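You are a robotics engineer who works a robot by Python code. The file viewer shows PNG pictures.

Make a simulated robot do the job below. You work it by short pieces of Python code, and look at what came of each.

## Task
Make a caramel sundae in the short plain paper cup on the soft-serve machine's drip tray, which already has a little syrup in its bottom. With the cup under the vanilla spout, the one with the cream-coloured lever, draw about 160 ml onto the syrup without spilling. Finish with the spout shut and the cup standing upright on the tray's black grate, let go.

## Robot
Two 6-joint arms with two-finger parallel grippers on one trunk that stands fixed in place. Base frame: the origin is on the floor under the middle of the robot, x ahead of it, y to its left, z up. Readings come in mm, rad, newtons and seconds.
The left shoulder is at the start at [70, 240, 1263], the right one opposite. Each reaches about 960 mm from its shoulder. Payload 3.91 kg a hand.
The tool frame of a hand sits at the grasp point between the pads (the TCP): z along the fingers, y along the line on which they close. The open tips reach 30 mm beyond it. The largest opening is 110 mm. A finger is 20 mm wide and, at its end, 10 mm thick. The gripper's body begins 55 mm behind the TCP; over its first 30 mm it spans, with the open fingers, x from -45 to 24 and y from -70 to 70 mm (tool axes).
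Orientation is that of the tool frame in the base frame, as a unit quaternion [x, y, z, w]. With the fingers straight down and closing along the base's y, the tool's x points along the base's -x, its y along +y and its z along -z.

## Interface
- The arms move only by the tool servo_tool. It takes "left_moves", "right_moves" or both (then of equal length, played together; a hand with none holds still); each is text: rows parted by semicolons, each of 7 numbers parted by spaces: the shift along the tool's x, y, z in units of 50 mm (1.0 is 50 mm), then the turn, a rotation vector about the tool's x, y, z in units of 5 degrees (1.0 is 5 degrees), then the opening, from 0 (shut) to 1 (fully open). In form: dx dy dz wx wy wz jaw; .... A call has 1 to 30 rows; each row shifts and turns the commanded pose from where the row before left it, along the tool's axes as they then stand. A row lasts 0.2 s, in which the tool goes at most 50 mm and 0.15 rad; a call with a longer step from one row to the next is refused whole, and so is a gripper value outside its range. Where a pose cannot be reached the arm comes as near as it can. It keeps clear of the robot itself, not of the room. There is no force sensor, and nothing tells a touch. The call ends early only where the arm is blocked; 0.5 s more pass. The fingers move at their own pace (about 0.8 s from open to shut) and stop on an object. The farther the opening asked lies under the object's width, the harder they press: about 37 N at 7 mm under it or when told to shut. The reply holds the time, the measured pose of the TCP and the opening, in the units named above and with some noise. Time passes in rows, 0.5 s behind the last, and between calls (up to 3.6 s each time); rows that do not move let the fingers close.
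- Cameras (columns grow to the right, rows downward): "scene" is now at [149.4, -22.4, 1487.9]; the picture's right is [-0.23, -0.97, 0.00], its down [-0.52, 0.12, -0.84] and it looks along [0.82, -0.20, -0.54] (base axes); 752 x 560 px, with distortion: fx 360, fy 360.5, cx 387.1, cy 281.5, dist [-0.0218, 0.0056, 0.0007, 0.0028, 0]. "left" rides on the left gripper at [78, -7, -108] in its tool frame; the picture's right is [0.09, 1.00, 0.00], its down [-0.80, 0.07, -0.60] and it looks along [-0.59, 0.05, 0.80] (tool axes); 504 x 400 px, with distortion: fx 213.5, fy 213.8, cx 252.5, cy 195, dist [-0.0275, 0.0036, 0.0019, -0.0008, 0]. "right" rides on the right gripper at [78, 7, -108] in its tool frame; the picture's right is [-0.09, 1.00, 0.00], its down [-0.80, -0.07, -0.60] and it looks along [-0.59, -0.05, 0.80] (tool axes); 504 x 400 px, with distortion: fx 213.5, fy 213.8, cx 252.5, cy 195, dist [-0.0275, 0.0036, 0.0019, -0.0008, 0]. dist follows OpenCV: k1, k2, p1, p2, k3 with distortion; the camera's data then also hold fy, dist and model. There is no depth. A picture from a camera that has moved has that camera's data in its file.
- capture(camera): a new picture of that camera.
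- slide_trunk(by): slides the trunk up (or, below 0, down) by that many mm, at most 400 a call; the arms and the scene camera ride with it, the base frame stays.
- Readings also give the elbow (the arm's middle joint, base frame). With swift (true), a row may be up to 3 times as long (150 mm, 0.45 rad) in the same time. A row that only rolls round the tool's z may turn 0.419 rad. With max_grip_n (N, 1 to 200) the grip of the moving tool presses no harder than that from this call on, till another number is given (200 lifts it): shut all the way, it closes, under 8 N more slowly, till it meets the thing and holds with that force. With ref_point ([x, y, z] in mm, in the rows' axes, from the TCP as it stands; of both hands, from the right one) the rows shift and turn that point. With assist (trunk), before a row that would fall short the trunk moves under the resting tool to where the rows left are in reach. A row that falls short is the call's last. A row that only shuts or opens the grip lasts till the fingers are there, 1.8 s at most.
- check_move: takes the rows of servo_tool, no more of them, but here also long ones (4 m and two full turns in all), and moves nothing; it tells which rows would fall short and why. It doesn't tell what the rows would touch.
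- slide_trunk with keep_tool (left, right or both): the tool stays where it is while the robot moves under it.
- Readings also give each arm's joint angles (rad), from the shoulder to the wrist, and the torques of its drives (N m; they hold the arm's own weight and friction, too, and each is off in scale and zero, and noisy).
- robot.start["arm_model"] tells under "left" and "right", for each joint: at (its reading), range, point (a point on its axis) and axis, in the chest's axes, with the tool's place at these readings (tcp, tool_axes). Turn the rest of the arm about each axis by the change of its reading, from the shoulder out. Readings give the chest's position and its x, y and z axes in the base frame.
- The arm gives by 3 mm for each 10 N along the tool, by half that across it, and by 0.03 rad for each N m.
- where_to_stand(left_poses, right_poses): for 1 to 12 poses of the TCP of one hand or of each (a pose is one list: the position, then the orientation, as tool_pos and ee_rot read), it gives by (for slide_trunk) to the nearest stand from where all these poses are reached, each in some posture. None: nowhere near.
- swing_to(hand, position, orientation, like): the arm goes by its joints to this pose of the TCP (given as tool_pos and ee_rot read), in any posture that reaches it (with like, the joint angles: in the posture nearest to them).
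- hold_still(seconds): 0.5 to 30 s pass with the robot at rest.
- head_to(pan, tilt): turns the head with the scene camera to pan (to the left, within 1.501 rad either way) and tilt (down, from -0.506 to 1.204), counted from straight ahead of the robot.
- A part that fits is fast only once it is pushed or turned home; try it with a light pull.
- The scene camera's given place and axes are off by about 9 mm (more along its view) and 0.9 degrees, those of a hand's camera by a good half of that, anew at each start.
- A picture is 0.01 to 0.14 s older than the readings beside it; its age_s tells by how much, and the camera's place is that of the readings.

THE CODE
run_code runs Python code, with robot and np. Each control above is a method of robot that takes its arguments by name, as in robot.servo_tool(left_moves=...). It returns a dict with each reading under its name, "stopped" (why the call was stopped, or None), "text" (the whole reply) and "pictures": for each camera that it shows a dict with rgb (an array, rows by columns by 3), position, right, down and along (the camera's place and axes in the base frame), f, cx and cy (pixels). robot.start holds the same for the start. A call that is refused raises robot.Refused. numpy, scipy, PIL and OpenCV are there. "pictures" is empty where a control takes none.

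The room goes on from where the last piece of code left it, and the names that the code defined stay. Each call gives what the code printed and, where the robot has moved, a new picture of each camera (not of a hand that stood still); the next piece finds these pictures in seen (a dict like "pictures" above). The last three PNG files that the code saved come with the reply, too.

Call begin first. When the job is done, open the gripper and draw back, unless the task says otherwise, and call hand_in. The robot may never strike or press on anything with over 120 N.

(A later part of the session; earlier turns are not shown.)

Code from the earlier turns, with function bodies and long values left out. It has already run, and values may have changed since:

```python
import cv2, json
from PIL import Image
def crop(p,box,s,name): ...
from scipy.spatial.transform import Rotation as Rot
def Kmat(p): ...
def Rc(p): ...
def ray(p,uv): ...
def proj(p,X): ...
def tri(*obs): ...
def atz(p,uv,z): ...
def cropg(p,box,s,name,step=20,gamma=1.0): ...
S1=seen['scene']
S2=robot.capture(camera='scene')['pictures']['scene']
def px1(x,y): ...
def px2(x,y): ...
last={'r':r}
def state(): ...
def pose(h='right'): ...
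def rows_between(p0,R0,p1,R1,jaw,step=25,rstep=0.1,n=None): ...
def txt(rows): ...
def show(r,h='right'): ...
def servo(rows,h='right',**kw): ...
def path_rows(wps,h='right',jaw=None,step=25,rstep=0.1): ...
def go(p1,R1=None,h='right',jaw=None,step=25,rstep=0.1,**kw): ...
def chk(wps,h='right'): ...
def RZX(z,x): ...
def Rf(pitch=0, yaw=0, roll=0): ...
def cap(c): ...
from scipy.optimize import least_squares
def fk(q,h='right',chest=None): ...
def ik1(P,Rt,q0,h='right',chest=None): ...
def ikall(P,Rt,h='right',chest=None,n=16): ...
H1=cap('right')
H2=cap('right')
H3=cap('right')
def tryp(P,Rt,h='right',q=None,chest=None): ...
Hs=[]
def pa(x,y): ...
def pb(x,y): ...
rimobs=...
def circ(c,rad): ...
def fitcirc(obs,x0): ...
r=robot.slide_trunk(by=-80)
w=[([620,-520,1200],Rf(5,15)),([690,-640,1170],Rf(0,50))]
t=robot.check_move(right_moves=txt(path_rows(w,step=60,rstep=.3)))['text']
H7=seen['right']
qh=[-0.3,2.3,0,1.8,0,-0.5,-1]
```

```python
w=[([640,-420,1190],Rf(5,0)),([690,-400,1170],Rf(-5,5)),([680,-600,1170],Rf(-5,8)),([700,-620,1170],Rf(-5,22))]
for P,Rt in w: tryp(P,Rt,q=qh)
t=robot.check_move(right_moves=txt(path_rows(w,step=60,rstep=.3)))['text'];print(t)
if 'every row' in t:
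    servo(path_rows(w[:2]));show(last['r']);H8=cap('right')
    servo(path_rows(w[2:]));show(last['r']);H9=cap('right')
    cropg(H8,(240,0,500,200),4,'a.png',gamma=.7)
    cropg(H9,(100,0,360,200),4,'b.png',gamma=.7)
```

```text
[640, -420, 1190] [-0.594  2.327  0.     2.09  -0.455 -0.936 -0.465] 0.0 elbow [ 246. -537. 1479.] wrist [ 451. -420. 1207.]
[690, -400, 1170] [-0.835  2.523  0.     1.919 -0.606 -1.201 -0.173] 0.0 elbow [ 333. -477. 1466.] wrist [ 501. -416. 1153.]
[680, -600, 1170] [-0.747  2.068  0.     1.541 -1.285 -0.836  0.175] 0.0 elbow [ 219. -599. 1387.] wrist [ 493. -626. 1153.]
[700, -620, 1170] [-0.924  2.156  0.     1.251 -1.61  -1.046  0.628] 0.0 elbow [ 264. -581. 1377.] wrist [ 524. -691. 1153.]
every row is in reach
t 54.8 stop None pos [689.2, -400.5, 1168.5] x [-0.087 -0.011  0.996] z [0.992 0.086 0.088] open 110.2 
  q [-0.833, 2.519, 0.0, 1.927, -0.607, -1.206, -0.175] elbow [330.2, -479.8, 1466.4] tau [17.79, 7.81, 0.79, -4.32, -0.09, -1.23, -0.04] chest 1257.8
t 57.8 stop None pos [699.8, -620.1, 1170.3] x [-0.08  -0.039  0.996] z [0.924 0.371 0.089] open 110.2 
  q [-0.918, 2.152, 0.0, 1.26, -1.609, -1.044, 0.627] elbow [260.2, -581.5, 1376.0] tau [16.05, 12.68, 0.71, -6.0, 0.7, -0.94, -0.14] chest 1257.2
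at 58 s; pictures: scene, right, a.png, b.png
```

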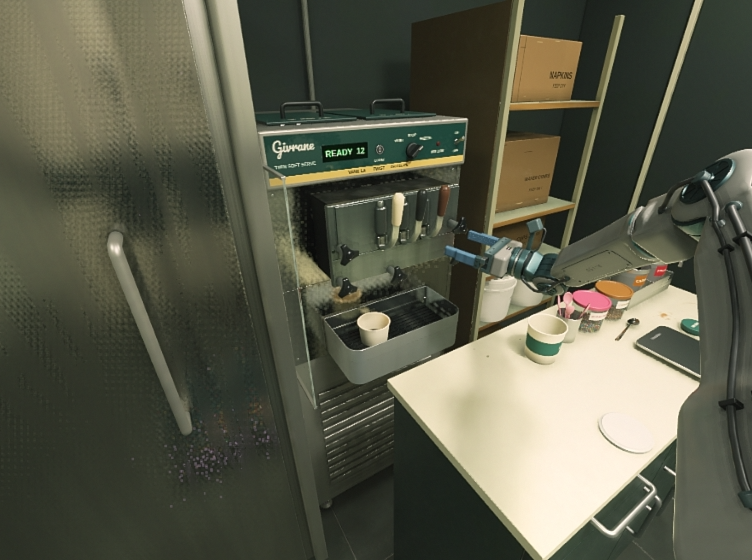

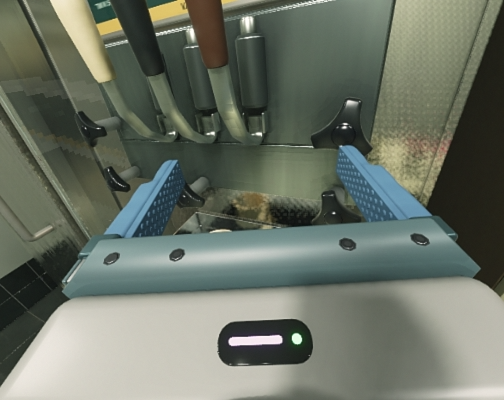

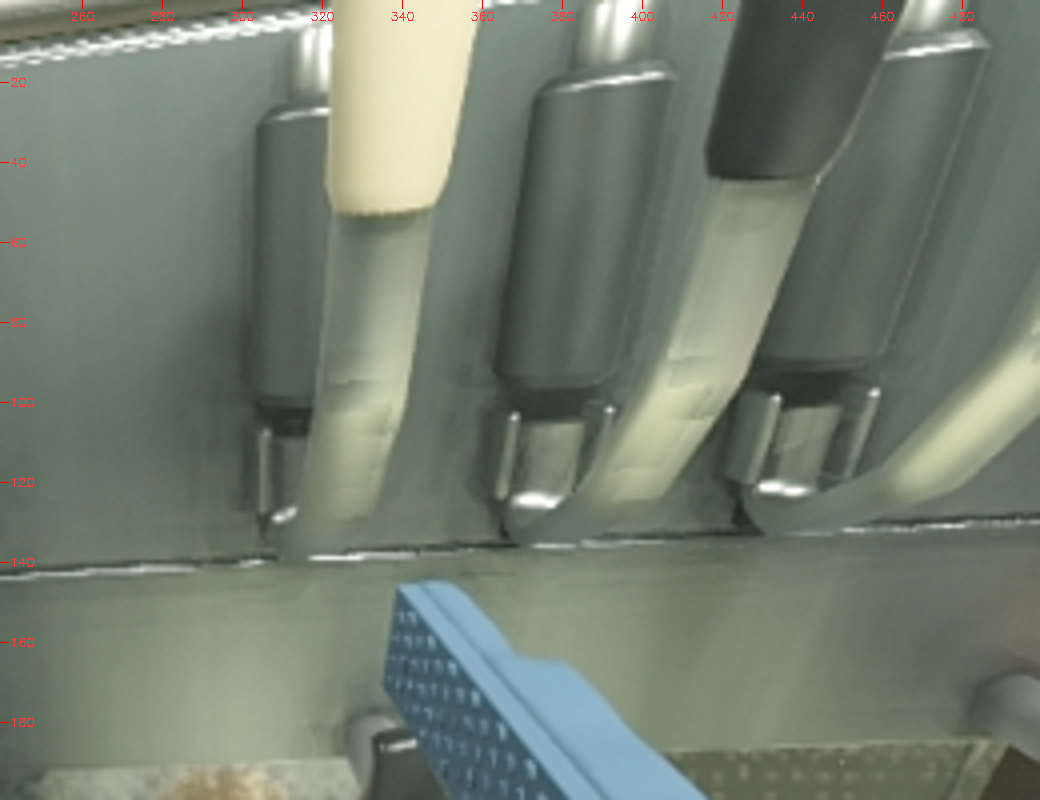

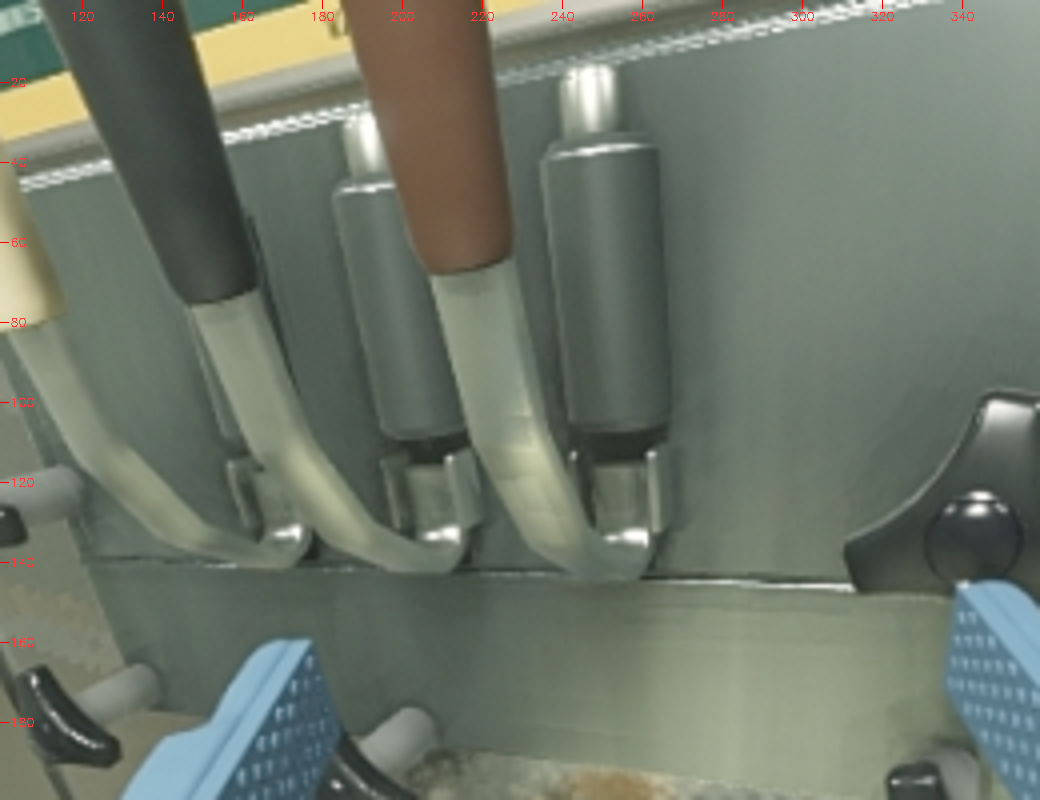

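```python
def p8(x,y): return (240+x/4-.5,y/4-.5)
def p9(x,y): return (100+x/4-.5,y/4-.5)
for k,a,b in (('tw L top',(513,412),(386,460)),('tw R top',(609,407),(450,456)),('br L top',(777,396),(574,455)),('br R top',(874,390),(652,452)),('br R bot',(843,478),(657,533)),('tw R bot',(590,490),(462,528)),
              ('black grip bot',(765,178),(222,297)),('cream grip bot',(381,211),(30,325)),('tw heel',(537,500),(438,536)),('br heel',(783,488),(628,540))):
    print(k,*tri((H8,p8(*a)),(H9,p9(*b))))
w=[([660,-600,1190],Rf(0,8)),([650,-460,1262],Rf(0,0)),([670,-450,1262],Rf(0,0))]
t=robot.check_move(right_moves=txt(path_rows(w,step=60,rstep=.3)))['text'];print(t)
if 'every row' in t:
    servo(path_rows(w,jaw=0.42));show(last['r']);H10=cap('right')
    cropg(H10,(130,0,390,240),4,'a.png',gamma=.9)
```

```text
tw L top [ 809.988 -507.365 1195.998] [0.6, 0.6]
tw R top [ 809.52  -529.682 1196.315] [0.1, 0.1]
br L top [ 809.403 -568.072 1196.252] [0.4, 0.4]
br R top [ 809.591 -589.885 1196.47 ] [0.3, 0.3]
br R bot [ 809.331 -589.894 1176.016] [0.4, 0.4]
tw R bot [ 809.415 -529.465 1176.317] [0.3, 0.3]
black grip bot [ 752.197 -519.127 1240.355] [0.2, 0.2]
cream grip bot [ 751.998 -458.217 1240.08 ] [0.4, 0.4]
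tw heel [ 812.767 -518.297 1173.206] [0.6, 0.6]
br heel [ 813.93  -579.507 1172.8  ] [0.6, 0.6]
every row is in reach
t 61.5 stop None pos [671.3, -449.9, 1261.0] x [0.006 0.004 1.   ] z [ 1.    -0.001 -0.006] open 46.6 
  q [-0.485, 2.321, 0.0, 1.977, -0.485, -0.812, -0.414] elbow [219.7, -539.7, 1497.6] tau [13.99, 12.88, 0.76, -5.24, -0.19, -1.1, -0.03] chest 1257.2
at 62 s; pictures: scene, right, a.png
```

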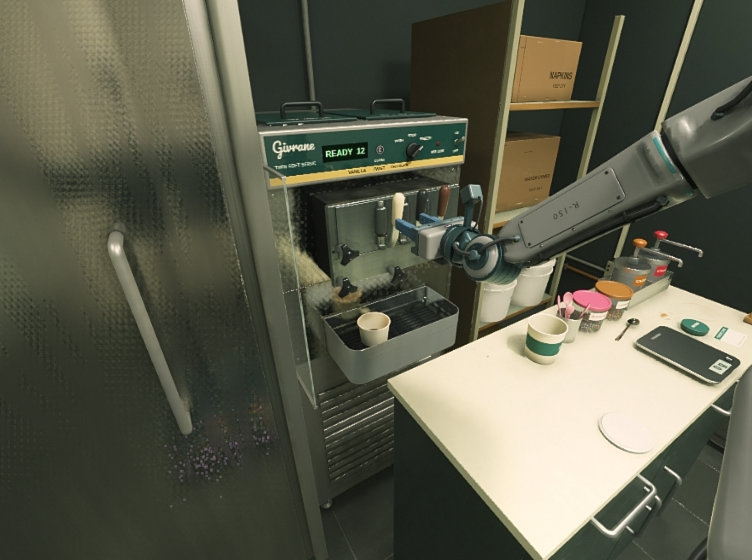

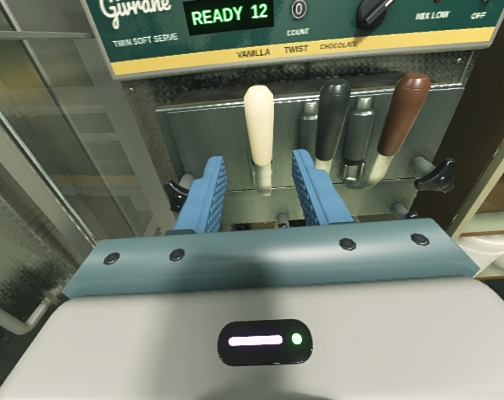

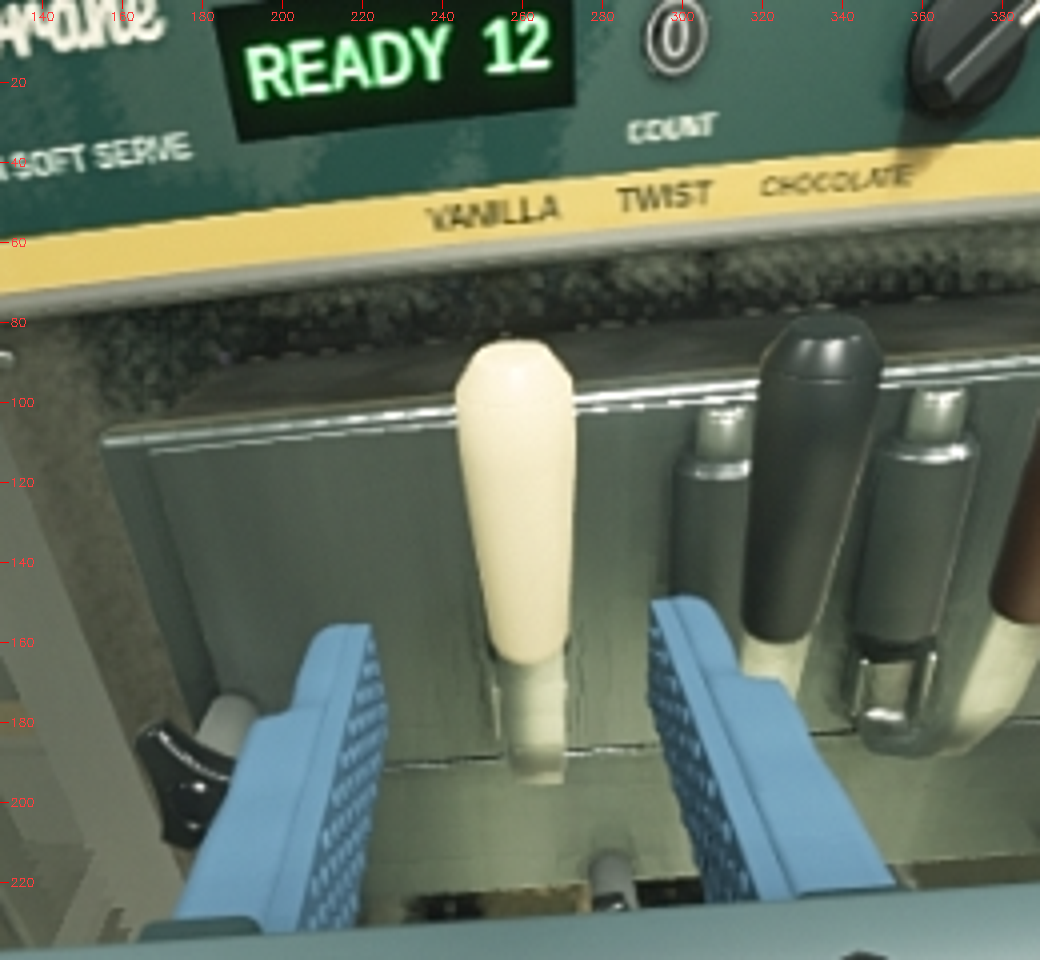

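```python
def corr(p,c):
    q=dict(p);R=Rc(p);U,_,Vt=np.linalg.svd(R);R=U@Vt
    q['position']=np.array(p['position'])+R@c[3:];R2=R@Rot.from_rotvec(c[:3]).as_matrix()
    q['right'],q['down'],q['along']=R2.T;return q
obs={}
for k in ('cream top','black top','brown top','count','door TL','piston top','counter corner','tray back L','tray back R'):
    obs[k]=[(S1,px1(*pts0[k][0])),(S2,px2(*pts0[k][1]))] if 'pts0' in globals() else []
pts0={'cream top':((523,366),(527,236)),'cream bot':((515,479),(518,360)),'black bot':((598,461),(603,356)),'brown bot':((673,443),(683,352)),'count':((458,211),(459,156)),'door TL':((275,408),(263,289)),'tray back L':((262,797),(230,790)),'tray back R':((620,688),(627,711))}
obs={k:[(S1,px1(*a)),(S2,px2(*b))] for k,(a,b) in pts0.items() if k!='cream top'}
obs['cream bot']+=[(H8,p8(381,213)),(H9,p9(30,327)),(H10,pa(528,663)),(H1,pb(548,298))]
obs['black bot']+=[(H8,p8(765,179)),(H9,p9(222,300)),(H10,pa(774,640)),(H1,pb(736,278))]
obs['brown bot']+=[(H9,p9(473,270)),(H1,pb(930,261))]
obs['count']+=[(H10,pa(677,37))]
obs['door TL']+=[(H10,pa(103,438)),(H1,pb(197,135))]
obs['tray back L']+=[(H1,pb(428,630)),(H2,pb(387,489)),(H3,pb(781,286)),(Hs[0],pa(620,380)),(Hs[1],pa(795,407)),(Hs[2],pa(975,354))]
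obs['tray back R']+=[(H2,pb(925,441)),(H3,pb(38,361)),(Hs[2],pa(148,436))]
obs['vanilla']=[(Hs[0],pa(381,752)),(Hs[1],pa(523,861)),(Hs[2],pa(726,766)),(H3,pb(553,657))]
obs['twist']=[(Hs[0],pa(240,763)),(Hs[1],pa(347,874)),(Hs[2],pa(568,773)),(H3,pb(408,667))]
for k,a,b in (('tw L top',(513,412),(386,460)),('tw R top',(609,407),(450,456)),('br L top',(777,396),(574,455)),('br R top',(874,390),(652,452)),('br R bot',(843,478),(657,533))):
    obs[k]=[(H8,p8(*a)),(H9,p9(*b))]
obs['br L top']+=[(H10,pa(867,657))];obs['br R top']+=[(H10,pa(932,654))]
rimobs2=rimobs+[(S1,[px1(377,813),px1(495,806),px1(436,778),px1(436,841)]),(S2,[px2(358,803),px2(490,801),px2(424,776),px2(424,829)])]
keys=list(obs);allp=[]
for k in keys:
    for p,uv in obs[k]:
        if not any(p is a for a in allp): allp.append(p)
X0=np.array([tri(*obs[k])[0] for k in keys])
Rt10,P10=Rot.from_quat(last['r']['right_ee_rot']),np.array(last['r']['right_tool_pos'])
def ellres(p,c,rad,uvs):
    e=proj(p,circ(c,rad)[::4]);out=[];m=e.mean(0)
    for uv in uvs:
        a=e;b=np.roll(e,-1,0);t=np.clip(((uv-a)*(b-a)).sum(1)/((b-a)**2).sum(1),0,1);f_=a+t[:,None]*(b-a);d=np.linalg.norm(f_-uv,axis=1);i=d.argmin()
        n=np.array([(b-a)[i,1],-(b-a)[i,0]]);n/=np.linalg.norm(n);n*=np.sign(n@(f_[i]-m));out.append(n@(uv-f_[i]))
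    return out
def fba(x):
    ch,cs=x[:6],x[6:12];X=x[16:16+3*len(keys)].reshape(-1,3);e=x[16+3*len(keys):].reshape(-1,3)
    cp={id(p):corr(p,(cs if p['f']>300 else ch)+np.r_[e[i],0,0,0]) for i,p in enumerate(allp)}
    out=[ch[:3]/.006,ch[3:]/3,cs[:3]/.01,cs[3:]/6,e.ravel()/.002]
    for k,Xi in zip(keys,X):
        for p,uv in obs[k]: out.append((proj(cp[id(p)],Xi)[0]-uv)/.6)
    for p,uvs in rimobs2: out.append(np.array(ellres(cp[id(p)],x[12:15],x[15],np.array(uvs)))/.5)
    tips=proj(corr(H10,ch),P10+Rt10.apply([[10,-23.3,30],[10,23.3,30]]))
    out.append([(tips[:,0].mean()-(pa(371,625)[0]+pa(652,602)[0])/2)/.5])
    return np.concatenate(out)
x0=np.r_[np.zeros(12),857,-450,927,45,X0.ravel(),np.zeros(3*len(allp))]
s=least_squares(fba,x0,x_scale=np.r_[[.001]*3,[1]*3,[.001]*3,[1]*3,np.ones(4+X0.size),np.ones(3*len(allp))*.001],loss='soft_l1',max_nfev=25)
CH,CS=s.x[:6],s.x[6:12];print(np.degrees(CH[:3]),CH[3:],np.degrees(CS[:3]),CS[3:],'rms',np.sqrt((s.fun**2).mean()))
print('rim',s.x[12:16])
for k,X in zip(keys,s.x[16:16+3*len(keys)].reshape(-1,3)): print(k,X)
print(proj(corr(H10,CH),P10+Rt10.apply([[10,-23.3,30],[10,23.3,30]])),pa(371,625),pa(652,602))
```

```text
[0.527 0.092 0.107] [-3.945  5.098  6.17 ] [ 0.528 -0.203  0.397] [2.584 1.804 2.596] rms 0.7638553632277771
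rim [ 861.152 -450.601  929.144   45.817]
cream bot [ 751.996 -452.919 1233.724]
black bot [ 752.453 -513.155 1233.942]
brown bot [ 753.625 -573.751 1233.826]
count [ 925.315 -515.787 1362.786]
door TL [ 830.463 -331.115 1276.353]
tray back L [ 942.742 -337.49   930.543]
tray back R [ 941.966 -691.138  930.725]
vanilla [ 864.644 -453.112 1076.76 ]
twist [ 862.568 -513.366 1076.011]
tw L top [ 811.023 -501.971 1190.721]
tw R top [ 810.683 -524.155 1190.882]
br L top [ 811.04  -562.695 1190.889]
br R top [ 811.37  -584.379 1190.989]
br R bot [ 810.963 -584.281 1170.439]
[[223.525 153.595]
 [291.206 148.024]] (222.25, 155.75) (292.5, 150.0)
at 62 s; pictures: none, as the robot has not moved
```

```python
def C(p): return corr(p,CS if p['f']>300 else CH)
print('cream upper',*tri((C(H10),pa(515,392)),(C(H1),pb(531,50)),(C(S1),px1(522,378)),(C(S2),px2(527,248))))
r=robot.slide_trunk(by=-170);last['r']=r;show(r)
V1=([745,-465,1025],Rf(8,3));V2=([780,-480,1010],Rf(10,15));V3=([790,-490,1000],Rf(15,22))
for P,Rt in (V1,V2,V3):
    tryp(P,Rt);print('   cam',np.array(P)+Rt.apply([78,7,-108]))
chk([([690,-455,1040],Rf(5,0)),V1,V2,V3])
```

```text
cream upper [ 747.084 -453.357 1295.57 ] [0.2, 0.4, 0.5, 0.6]
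t 64.0 stop None pos [670.4, -448.1, 1091.9] x [0.006 0.004 1.   ] z [ 1.     0.001 -0.006] open 46.6 
  q [-0.483, 2.32, 0.0, 1.979, -0.483, -0.812, -0.417] elbow [218.4, -543.3, 1325.2] tau [14.59, 12.47, 0.64, -4.78, -0.2, -1.16, -0.07] chest 1087.1
[745, -465, 1025] [-0.751  2.487  0.     1.694 -0.643 -0.709 -0.062] 0.0 elbow [ 308. -490. 1311.] wrist [ 557. -475. 1051.]
   cam [ 649.405 -477.02  1117.272]
[780, -480, 1010] [-0.869  2.486  0.     1.45  -1.176 -0.675  0.42 ] 0.0 elbow [ 332. -490. 1282.] wrist [ 599. -528. 1043.]
   cam [ 692.16  -510.784 1105.569]
[790, -490, 1000] [-0.92   2.486  0.     1.309 -1.54  -0.677  0.748] 0.0 elbow [ 342. -490. 1268.] wrist [ 620. -559. 1049.]
   cam [ 714.616 -528.007 1103.295]
every row is in reach
at 64 s; pictures: scene, right, left
```

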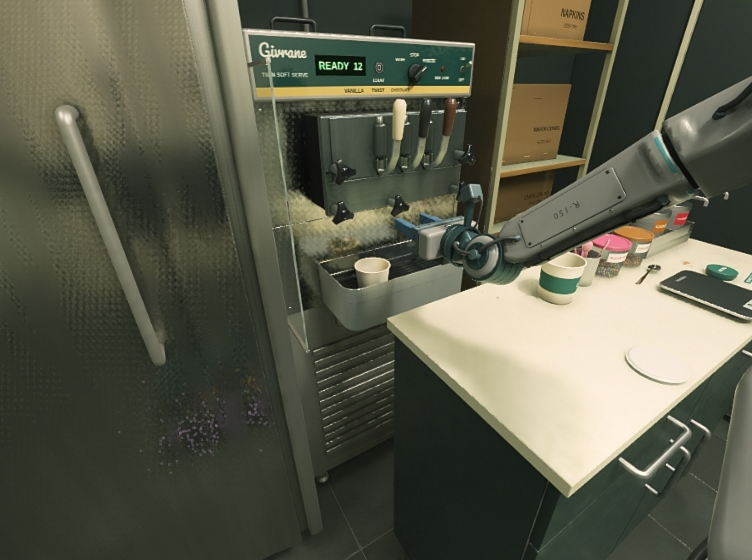

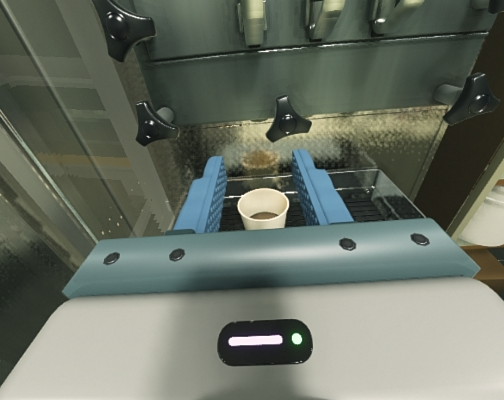

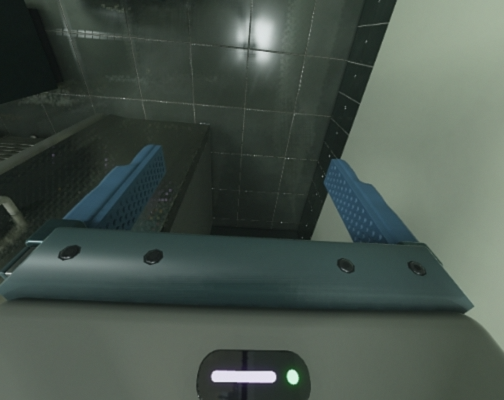

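```python
def cupcrop(p,name,half=60,s=7,gamma=1.0,over=None):
    q=C(p);u,v=proj(q,[861,-451,915])[0];u=int(u);v=int(v)
    box=(u-half,v-half,u+half,v+half);cropg(p,box,s,name,step=10,gamma=gamma)
    if over is not None:
        im=np.array(Image.open(name))
        for X in over:
            e=(proj(q,X)-box[:2]+.5)*s
            for a in e: cv2.circle(im,(int(a[0]),int(a[1])),1,(0,90,255),-1)
        Image.fromarray(im).save(name)
    print(name,box)
    return box
servo(path_rows([([690,-455,1040],Rf(5,0)),V1],jaw=1.0));show(last['r']);B1=cap('right')
go(*V3);B3=cap('right')
bx1=cupcrop(B1,'a.png');bx3=cupcrop(B3,'b.png')
```

```text
t 66.5 stop None pos [745.5, -466.3, 1022.6] x [0.135 0.008 0.991] z [ 0.989  0.055 -0.136] open 110.0 
  q [-0.75, 2.478, 0.0, 1.695, -0.653, -0.712, -0.063] elbow [305.4, -491.2, 1309.3] tau [19.49, 9.15, 0.76, -5.65, 0.01, -1.21, -0.14] chest 1087.1
t 67.9 stop None pos [789.2, -491.1, 1002.4] x [0.241 0.097 0.966] z [ 0.896  0.361 -0.26 ] open 110.0 
  q [-0.909, 2.478, 0.0, 1.318, -1.545, -0.672, 0.747] elbow [336.4, -494.0, 1270.0] tau [21.4, 8.41, 0.74, -7.54, 0.5, -0.81, -0.06] chest 1087.1
a.png (194, 130, 314, 250)
b.png (190, 123, 310, 243)
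at 68 s; pictures: scene, right, a.png, b.png
```

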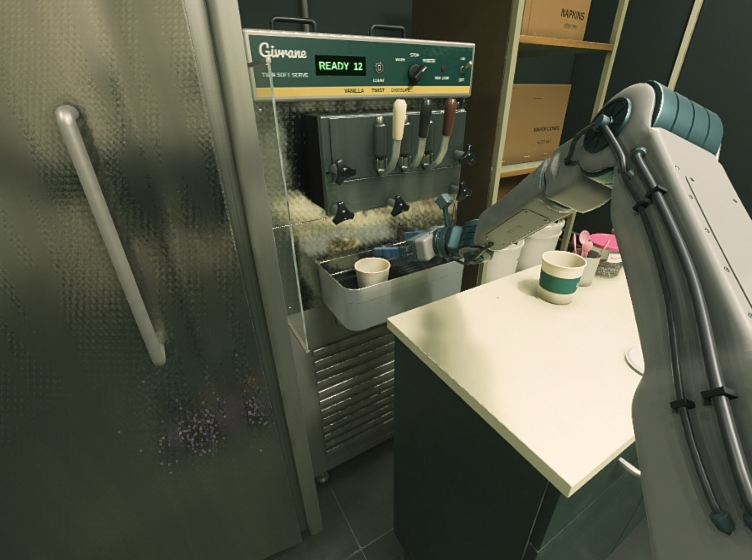

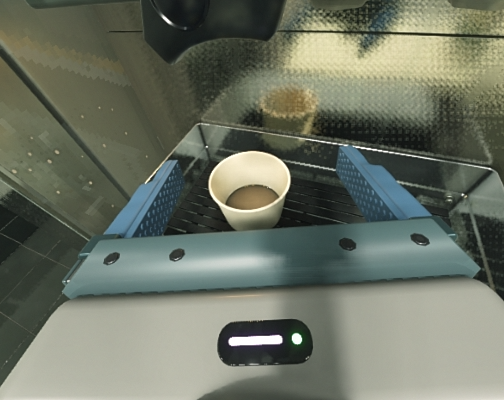

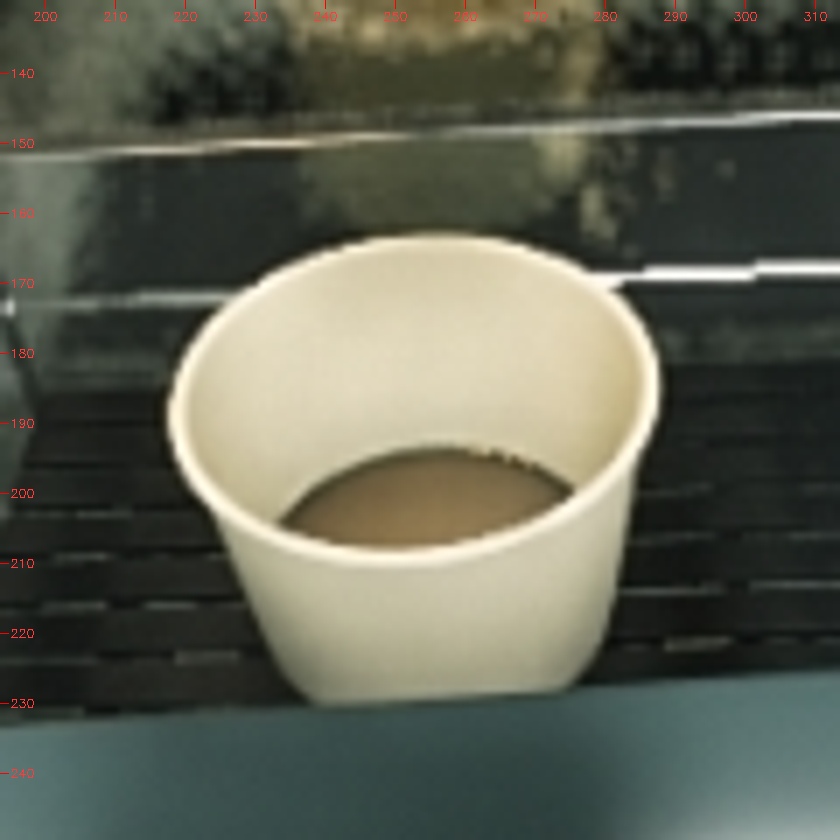

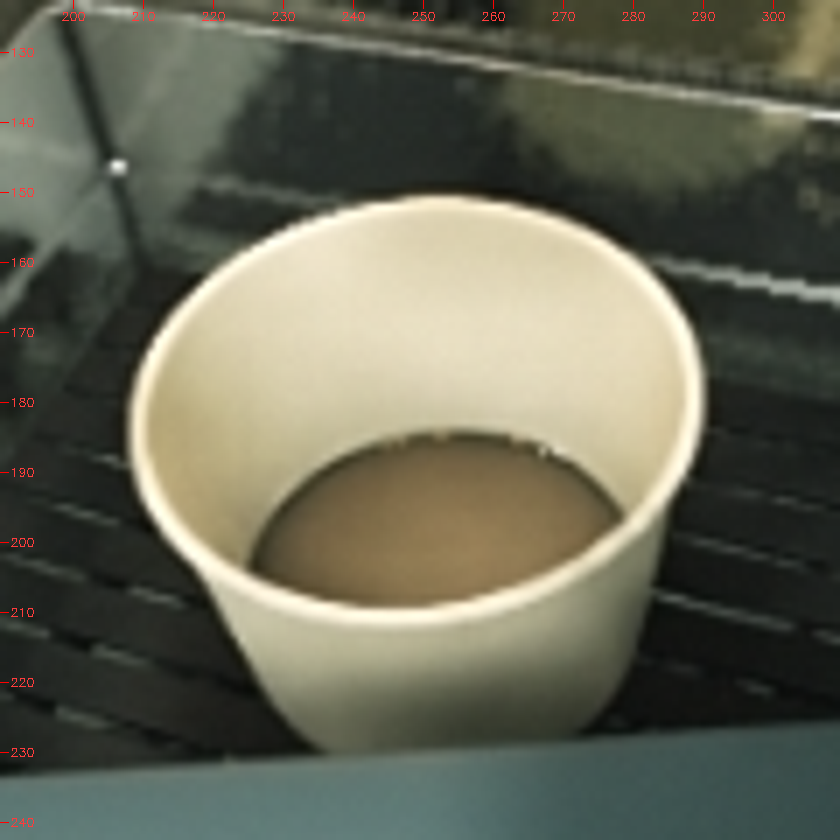

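```python
def mk(box,s): return lambda x,y:(box[0]+x/s-.5,box[1]+y/s-.5)
m1,m3=mk(bx1,7),mk(bx3,7)
def fit2(obs,x0,fixxy=None):
    def f(x):
        c=x[:3] if fixxy is None else [fixxy[0],fixxy[1],x[2]]
        return np.concatenate([ellres(C(p),c,x[3],np.array(u)) for p,u in obs])
    s=least_squares(f,x0,diff_step=1e-5);return s.x,np.round(s.fun,2)
o1=(B1,[m1(167,415),m1(661,380),m1(435,233),m1(390,567),m1(245,288),m1(617,283),m1(215,508),m1(590,505)])
o3=(B3,[m3(128,430),m3(706,390),m3(440,196),m3(400,627),m3(215,265),m3(650,260),m3(200,565),m3(640,535)])
for o in ([o1],[o3],[o1,o3],[o1,o3]+rimobs[4:]): print('rim outer',*fit2(o,[861,-451,929,46]))
xr=fit2([o1,o3]+rimobs[4:],[861,-451,929,46])[0]
i3=(B3,[m3(147,430),m3(686,392),m3(400,609),m3(245,568)]);i1=(B1,[m1(186,415),m1(644,382),m1(390,551),m1(278,526)])
print('rim inner',*fit2([i1,i3],xr,xr[:2]))
s1=(B1,[m1(280,524),m1(340,470),m1(440,445),m1(520,458),m1(576,490)]);s3=(B3,[m3(248,566),m3(300,482),m3(370,443),m3(450,429),m3(550,451),m3(624,512)])
sH=(H1,[pb(534,733),pb(577,707),pb(617,730)])
for o in ([s1],[s3],[s1,s3,sH]): print('syrup',*fit2(o,[861,-451,880,36],xr[:2]))
f3=(B3,[m3(285,720),m3(322,750),m3(615,692),m3(580,732)]);f1=(B1,[m1(312,704),m1(565,690),m1(283,672),m1(597,655)]);fH=(H1,[pb(578,790),pb(545,780),pb(612,775)])
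print('foot',*fit2([f1,f3,fH],[861,-451,865,36],xr[:2]))
```

```text
rim outer [ 123489.13    13710.653 -104862.572   27053.769] [-0.11 -0.52 -0.11  0.42  0.12  0.53 -0.18  0.06]
rim outer [ 64038.66   31660.226 -72366.407  19847.911] [-0.27 -0.52 -0.27  0.37  0.42  0.44 -0.15  0.14]
rim outer [ 859.647 -449.74   927.698   46.063] [ 0.63 -1.17  0.66 -0.49  1.12  0.76 -0.32 -1.12 -0.67 -0.24 -1.04  1.23 -0.41  0.03  0.26  0.98]
rim outer [ 859.607 -449.737  928.07    46.009] [ 0.6  -1.14  0.49 -0.27  0.96  0.63 -0.18 -0.92 -0.72 -0.18 -1.23  1.46 -0.59 -0.09  0.4   1.18  0.27 -0.34  0.53 -0.75  0.02 -0.24  0.87 -1.14]
rim inner [ 859.607 6267.069  927.301   42.602] [ 0.61 -0.85 -0.78 -0.81 -0.18  0.19  1.31  0.2 ]
syrup [ 861.    8730.526  877.269   36.839] [ 0.4   0.39 -0.02 -0.36 -0.41]
syrup [ 861.    8730.517  873.934   37.223] [-0.11  0.28  0.07 -0.07 -0.28  0.11]
syrup [ 861.    6107.239  876.876   36.091] [ 0.96  0.91  0.49  0.16  0.15  0.   -0.3  -0.71 -0.87 -0.85  0.23  0.3   0.98 -1.  ]
foot [  861.    55519.101   876.146    40.732] [ 0.43 -0.1  -0.59 -0.85 -0.22  0.71  0.13  1.3  -0.19 -0.59 -1.33]
at 68 s; pictures: none, as the robot has not moved
```

```python
RO=46.0
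def reg(o):
    p,u=o
    s=least_squares(lambda x:np.array(ellres(C(p),x+[860,-450,928],RO,np.array(u))),np.zeros(3)+.1);return s.x+[860,-450,928],s.fun
def rel(pairs,x0):
    def f(x): return np.concatenate([ellres(C(p),c-[0,0,x[0]],x[1],np.array(u)) for (p,u),c in pairs])
    s=least_squares(f,x0);return s.x,np.round(s.fun,2)
c1,e=reg(o1);print(c1,e);c3,e=reg(o3);print(c3,e);cH,e=reg(rimobs[5]);print(cH,e)
print('inner',*rel([(i1,c1),(i3,c3)],[0.5,43]))
print('syrup',*rel([(s1,c1)],[50,36]));print('syrup',*rel([(s3,c3)],[50,36]));print('syrup',*rel([(s1,c1),(s3,c3),(sH,cH)],[50,36]))
print('foot',*rel([(f1,c1),(f3,c3),(fH,cH)],[60,36]))
cupcrop(B3,'b.png',over=[circ(c3-[0,0,d],43.3-d*0.125)[::8] for d in (0,10,20,30,40,52)])
```

```text
[ 859.916 -448.925  928.932] [-0.113 -0.519 -0.105  0.419  0.115  0.529 -0.176  0.056]
[ 859.196 -450.248  927.001] [-0.268 -0.52  -0.267  0.366  0.424  0.444 -0.154  0.144]
[ 863.975 -449.575  926.972] [-0.02  -0.02   0.029  0.026]
inner [ 0.522 42.491] [-0.05 -0.14  0.1  -0.32  0.29 -0.07  0.45 -0.3 ]
syrup [51.853 36.733] [ 0.03  0.18 -0.02 -0.17 -0.01]
syrup [52.258 37.094] [ 0.07  0.38  0.11 -0.09 -0.39 -0.08]
syrup [51.312 36.3  ] [ 0.1   0.15 -0.08 -0.2   0.06  0.41  0.45  0.09 -0.12 -0.32  0.25 -0.24  0.05 -1.42]
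foot [59.409 37.687] [ 0.21 -0.06 -0.14 -0.02  0.21  0.2  -0.31  0.12  0.19  0.04 -0.68]
b.png (190, 123, 310, 243)
at 68 s; pictures: b.png
```

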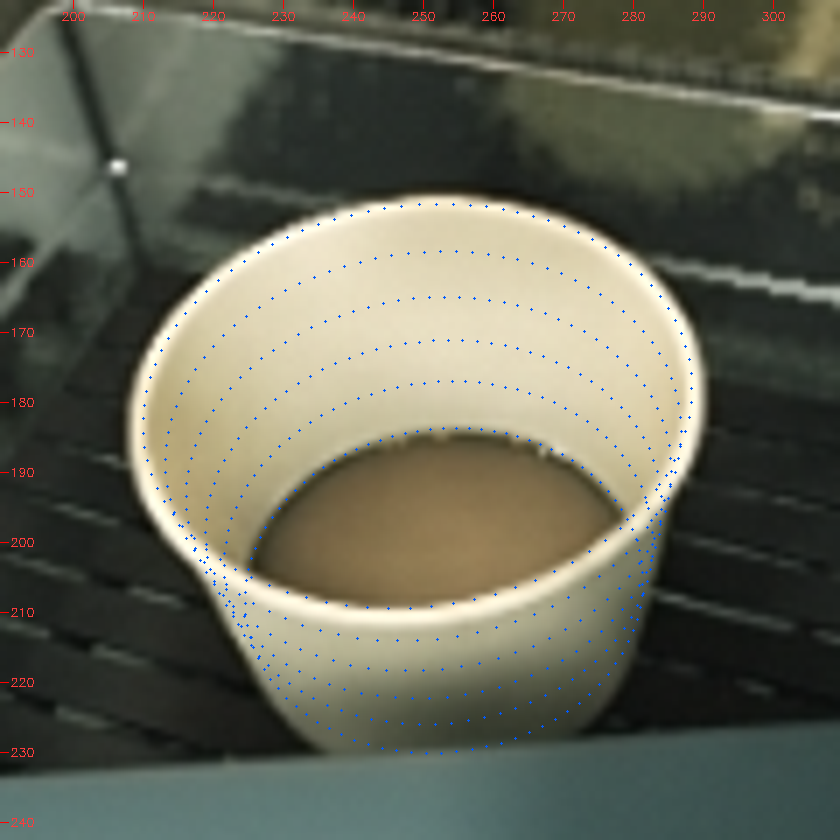

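```python
servo(path_rows([V1,([670,-453,1060],Rf(3,0)),([660,-453,1090],Rf(0,0))]));show(last['r'])
r=robot.slide_trunk(by=183);last['r']=r;show(r)
PIV=np.array([819,-453,1180.]);G=np.array([744,-453,1274.]);RG=Rf(0,0)
def lev(a):
    T=Rot.from_euler('y',-a,degrees=True);return PIV+T.apply(G-PIV),T*RG
r=go([700,-453,1274],RG,jaw=0.40);print(list(r['pictures']))
for a in (-3,0,10,20,30,40): tryp(*lev(a))
chk([lev(a) for a in (0,-3,0,10,20,30,40)])
L0=cap('right');cropg(L0,(130,40,390,250),4,'a.png')
```

```text
t 70.5 stop None pos [661.1, -452.1, 1088.2] x [0.003 0.003 1.   ] z [ 1.    -0.003 -0.003] open 110.0 
  q [-0.463, 2.276, 0.0, 2.0, -0.489, -0.806, -0.461] elbow [205.0, -551.5, 1316.1] tau [14.11, 12.57, 1.01, -4.71, -0.31, -1.06, -0.06] chest 1087.1
t 73.2 stop None pos [661.1, -453.4, 1270.9] x [0.003 0.003 1.   ] z [ 1.    -0.003 -0.003] open 110.0 
  q [-0.461, 2.272, 0.0, 2.002, -0.489, -0.805, -0.464] elbow [205.8, -553.4, 1499.4] tau [14.02, 12.31, 0.78, -4.71, -0.1, -1.01, -0.14] chest 1269.6
t 75.5 stop None pos [697.7, -452.7, 1273.5] x [-0.003 -0.003  1.   ] z [ 1.    -0.003  0.003] open 44.6 
  q [-0.552, 2.403, 0.0, 1.892, -0.506, -0.82, -0.291] elbow [243.4, -517.2, 1517.0] tau [15.85, 10.79, 0.82, -5.79, -0.19, -1.06, -0.02] chest 1269.6
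[]
[ 749.022 -453.    1277.796] [-0.649  2.541  0.     1.721 -0.499 -0.726 -0.129] 0.0 elbow [ 291. -472. 1527.] wrist [ 559. -453. 1288.]
[ 744. -453. 1274.] [-0.665  2.529  0.     1.74  -0.513 -0.809 -0.135] 0.0 elbow [ 293. -477. 1521.] wrist [ 554. -453. 1274.]
[ 728.816 -453.    1259.548] [-0.743  2.505  0.     1.773 -0.563 -1.085 -0.136] 0.0 elbow [ 308. -484. 1499.] wrist [ 542. -453. 1227.]
[ 716.373 -453.    1242.68 ] [-0.852  2.512  0.     1.763 -0.596 -1.36  -0.116] 0.0 elbow [ 333. -482. 1473.] wrist [ 538. -453. 1178.]
[ 707.048 -453.    1223.906] [-0.983  2.548  0.     1.709 -0.593 -1.622 -0.078] 0.0 elbow [ 364. -470. 1442.] wrist [ 543. -453. 1129.]
[ 701.125 -453.    1203.799] [-1.099  2.566  0.     1.63  -0.61  -1.825 -0.04 ] 0.0498 elbow [ 385. -464. 1408.] wrist [ 548. -463. 1087.]
right hand would fall short: row 7 (row 7: joint 2 at its end (1 is at the shoulder); short by 12.0 mm and 0.105 rad; another posture of the arm reaches the last pose; with assist the robot looks for a place from which the rows are in reach)
at 76 s; pictures: scene, right, left, a.png
```

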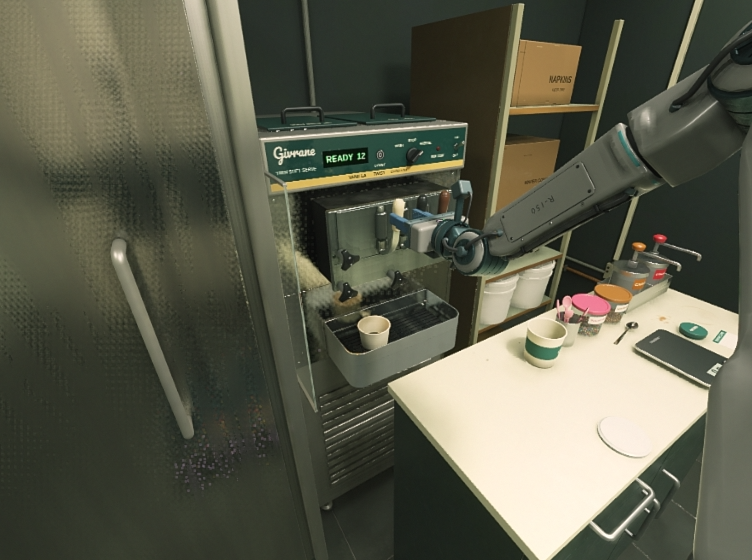

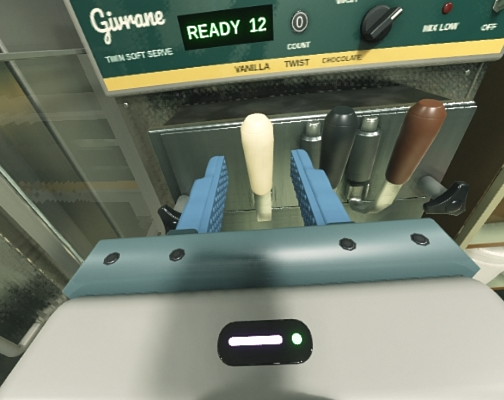

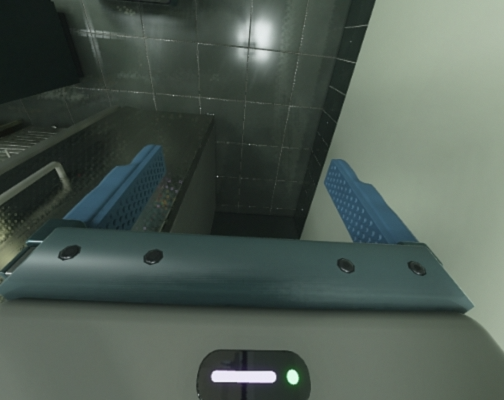

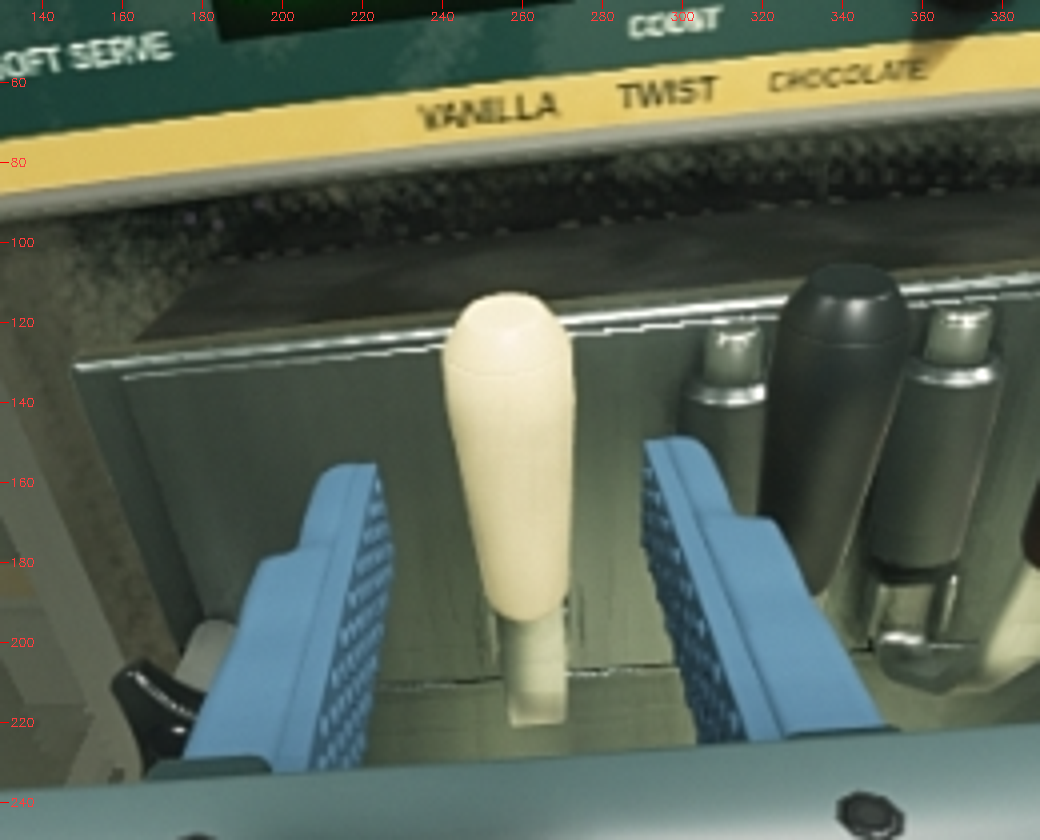

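```python
RG=Rf(6,0)
r=go([715,-453,1276],RG,jaw=0.35,step=15)
r=go(G,RG,step=10)
L1=cap('right');cropg(L1,(130,40,390,250),4,'a.png')
print(proj(C(L1),[[749,-453,1295],[756,-453,1235],G]))
```

```text
t 77.5 stop None pos [717.8, -451.5, 1277.4] x [0.103 0.003 0.995] z [ 0.995 -0.    -0.103] open 38.6 
  q [-0.55, 2.461, 0.0, 1.829, -0.457, -0.668, -0.265] elbow [249.9, -500.8, 1532.1] tau [16.34, 10.2, 0.87, -6.2, -0.08, -1.27, -0.1] chest 1268.8
t 78.6 stop None pos [742.3, -452.3, 1274.6] x [0.103 0.003 0.995] z [ 0.995 -0.    -0.103] open 38.6 
  q [-0.614, 2.522, 0.0, 1.749, -0.483, -0.665, -0.169] elbow [280.3, -476.5, 1534.3] tau [17.9, 10.07, 0.58, -6.76, -0.04, -1.25, 0.0] chest 1268.8
[[256.512 148.627]
 [262.016 213.835]
 [259.27  183.928]]
at 79 s; pictures: scene, right, a.png
```

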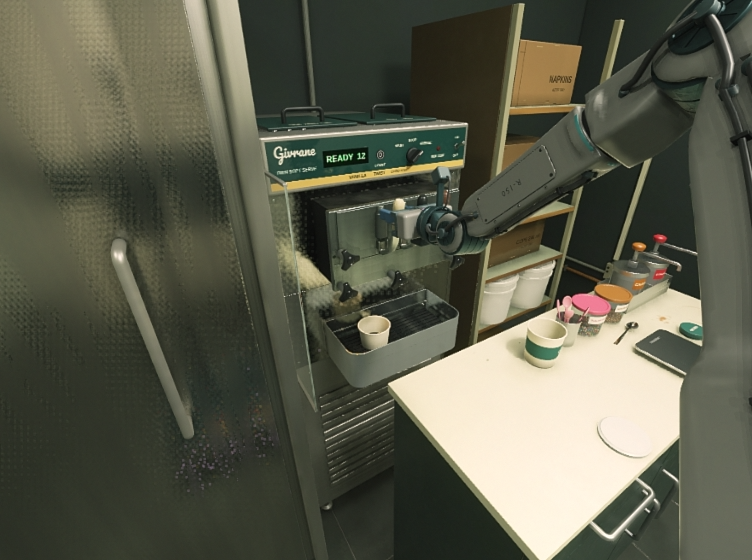

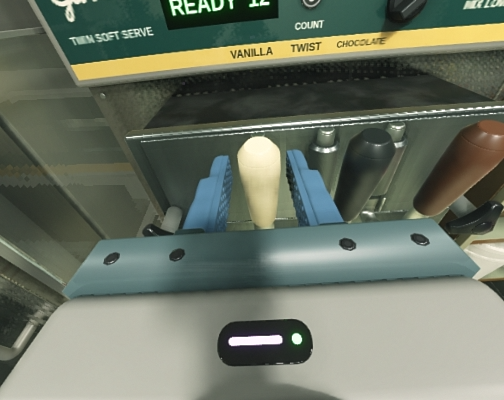

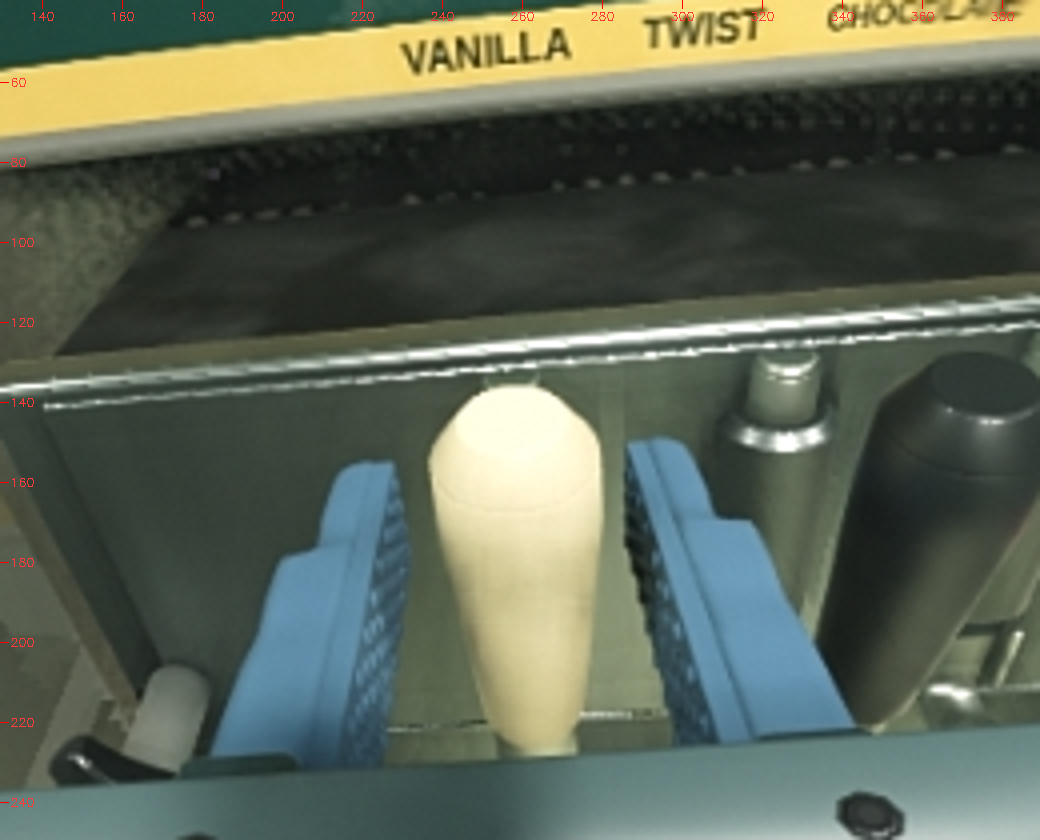

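```python
print('ring',*tri((C(L1),(130+516/4-.5,40+465/4-.5)),(C(L0),(130+507/4-.5,40+350/4-.5)),(C(H10),pa(515,392))))
r=servo([[0,0,0,0,0,0,0.0]]*2,max_grip_n=35);show(r)
Gm,RGm=pose();print(Gm)
def levm(a):
    T=Rot.from_euler('y',-a,degrees=True);return PIV+T.apply(Gm-PIV),T*RGm
def arc(seq,a0):
    rows=[];p,R=levm(a0)
    for a in seq:
        p1,R1=levm(a);rows+=rows_between(p,R,p1,R1,0.0,n=1);p,R=p1,R1
    return rows
def ang(r):
    d=np.array(r['right_tool_pos'])-PIV;d0=Gm-PIV
    return round(np.degrees(np.arctan2(-d[0],d[2])-np.arctan2(-d0[0],d0[2])),1),round(np.hypot(d[0],d[2])-np.hypot(d0[0],d0[2]),1),round(np.degrees((Rot.from_quat(r['right_ee_rot'])*RGm.inv()).as_rotvec()[1]),1)
def strip(ps,name,box=(335,255,420,360),s=4):
    ims=[np.array(Image.fromarray(p['rgb']).crop(box).resize(((box[2]-box[0])*s,(box[3]-box[1])*s),Image.BICUBIC)) for p in ps]
    Image.fromarray(np.concatenate(ims,1)).save(name)
Sb=cap('scene');Lb=cap('right')
r=servo(arc([4,8],0));print(r['time'],ang(r),r['right_joint torques']);Sa=cap('scene');La=cap('right')
r=servo(arc([4,0],8));print(r['time'],ang(r),r['right_joint torques']);Sc=cap('scene')
strip([Sb,Sa,Sc],'a.png');strip([Lb,La],'b.png',(150,0,400,250),2)
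```

```text
ring [ 736.976 -453.445 1297.906] [0.5, 0.6, 0.3]
t 79.6 stop None pos [742.8, -453.7, 1273.1] x [ 0.099 -0.006  0.995] z [ 0.995  0.    -0.099] open 22.8 
  q [-0.616, 2.52, 0.0, 1.747, -0.485, -0.67, -0.159] elbow [279.2, -480.8, 1530.0] tau [17.01, 10.37, 0.75, -5.53, 0.1, -0.98, -0.15] chest 1268.8
[ 742.8 -453.7 1273.1]
80.6 (np.float64(6.5), np.float64(0.2), np.float64(-7.5)) [15.69, 9.67, 0.85, -3.82, -0.08, -0.65, -0.15]
82.2 (np.float64(-0.3), np.float64(0.4), np.float64(0.2)) [18.72, 9.58, 0.82, -6.01, -0.3, -1.25, 0.03]
at 82 s; pictures: scene, right, a.png, b.png
```

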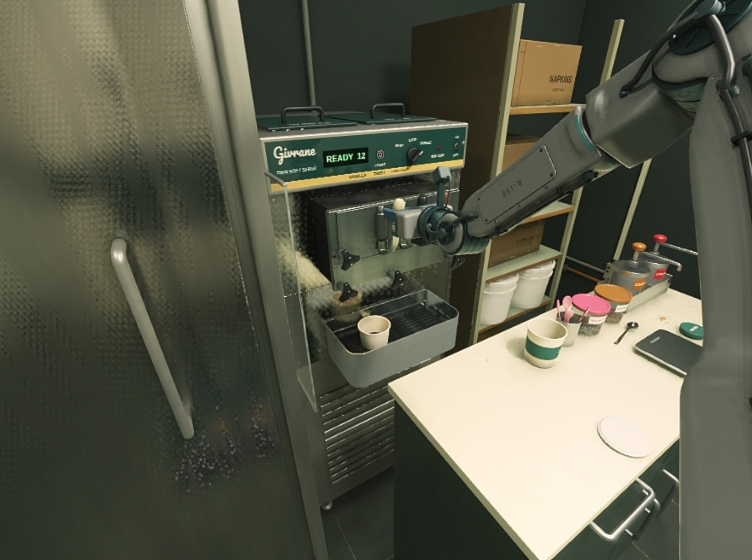

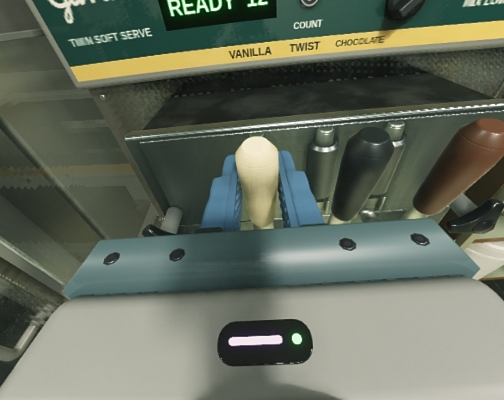

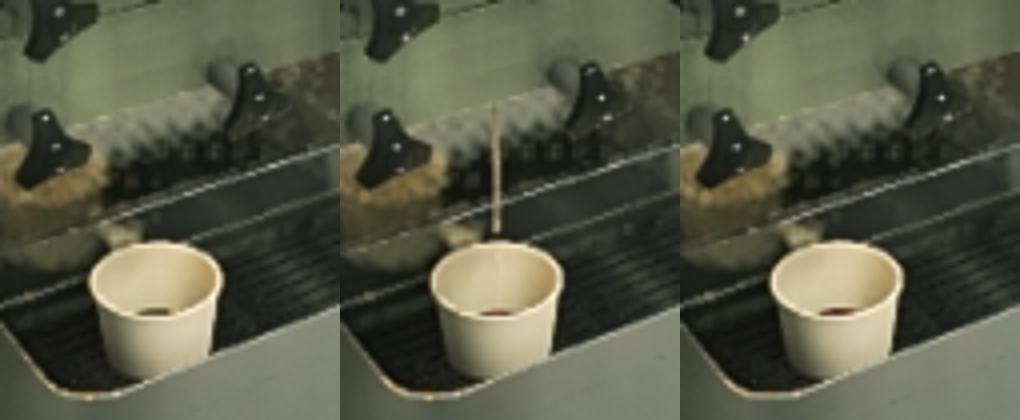

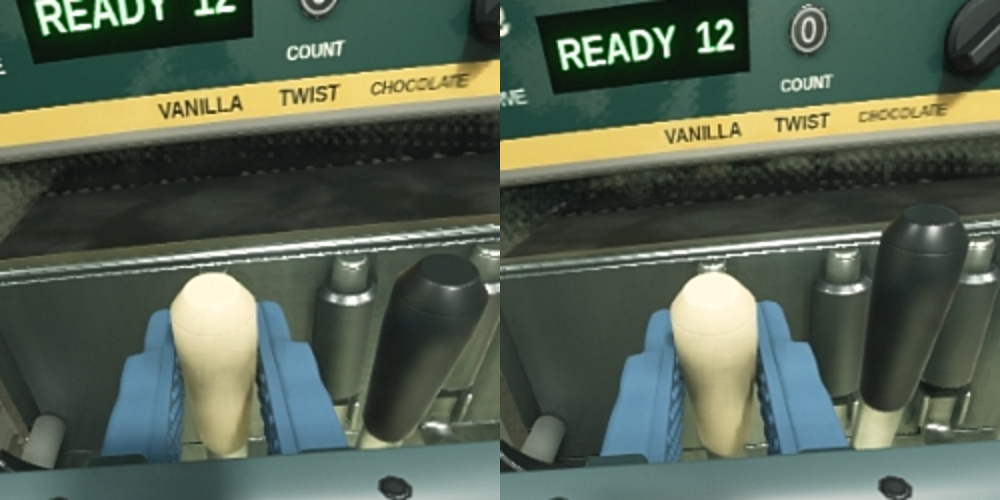

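```python
log=[]
def pulse(a,nhold):
    r=servo(arc([a/2,a]+[a]*nhold,0));t1=r['time'];an=ang(r);A=cap('scene');La=cap('right')
    r=servo(arc([a/2,0,0],a));t2=r['time'];an2=ang(r)
    r=robot.hold_still(seconds=1.5);last['r']=r;B=cap('scene')
    print('pulse',a,nhold,t1,t2,[float(v) for v in an],[float(v) for v in an2]);log.append((a,nhold,an));return A,B,La
A1,Bp1,La1=pulse(11,3)
strip([Sc,A1,Bp1],'a.png',(350,275,400,355),7)
```

```text
pulse 11 3 83.3 84.5 [10.4, 0.5, -10.9] [0.1, 1.9, 0.3]
at 86 s; pictures: scene, a.png
```

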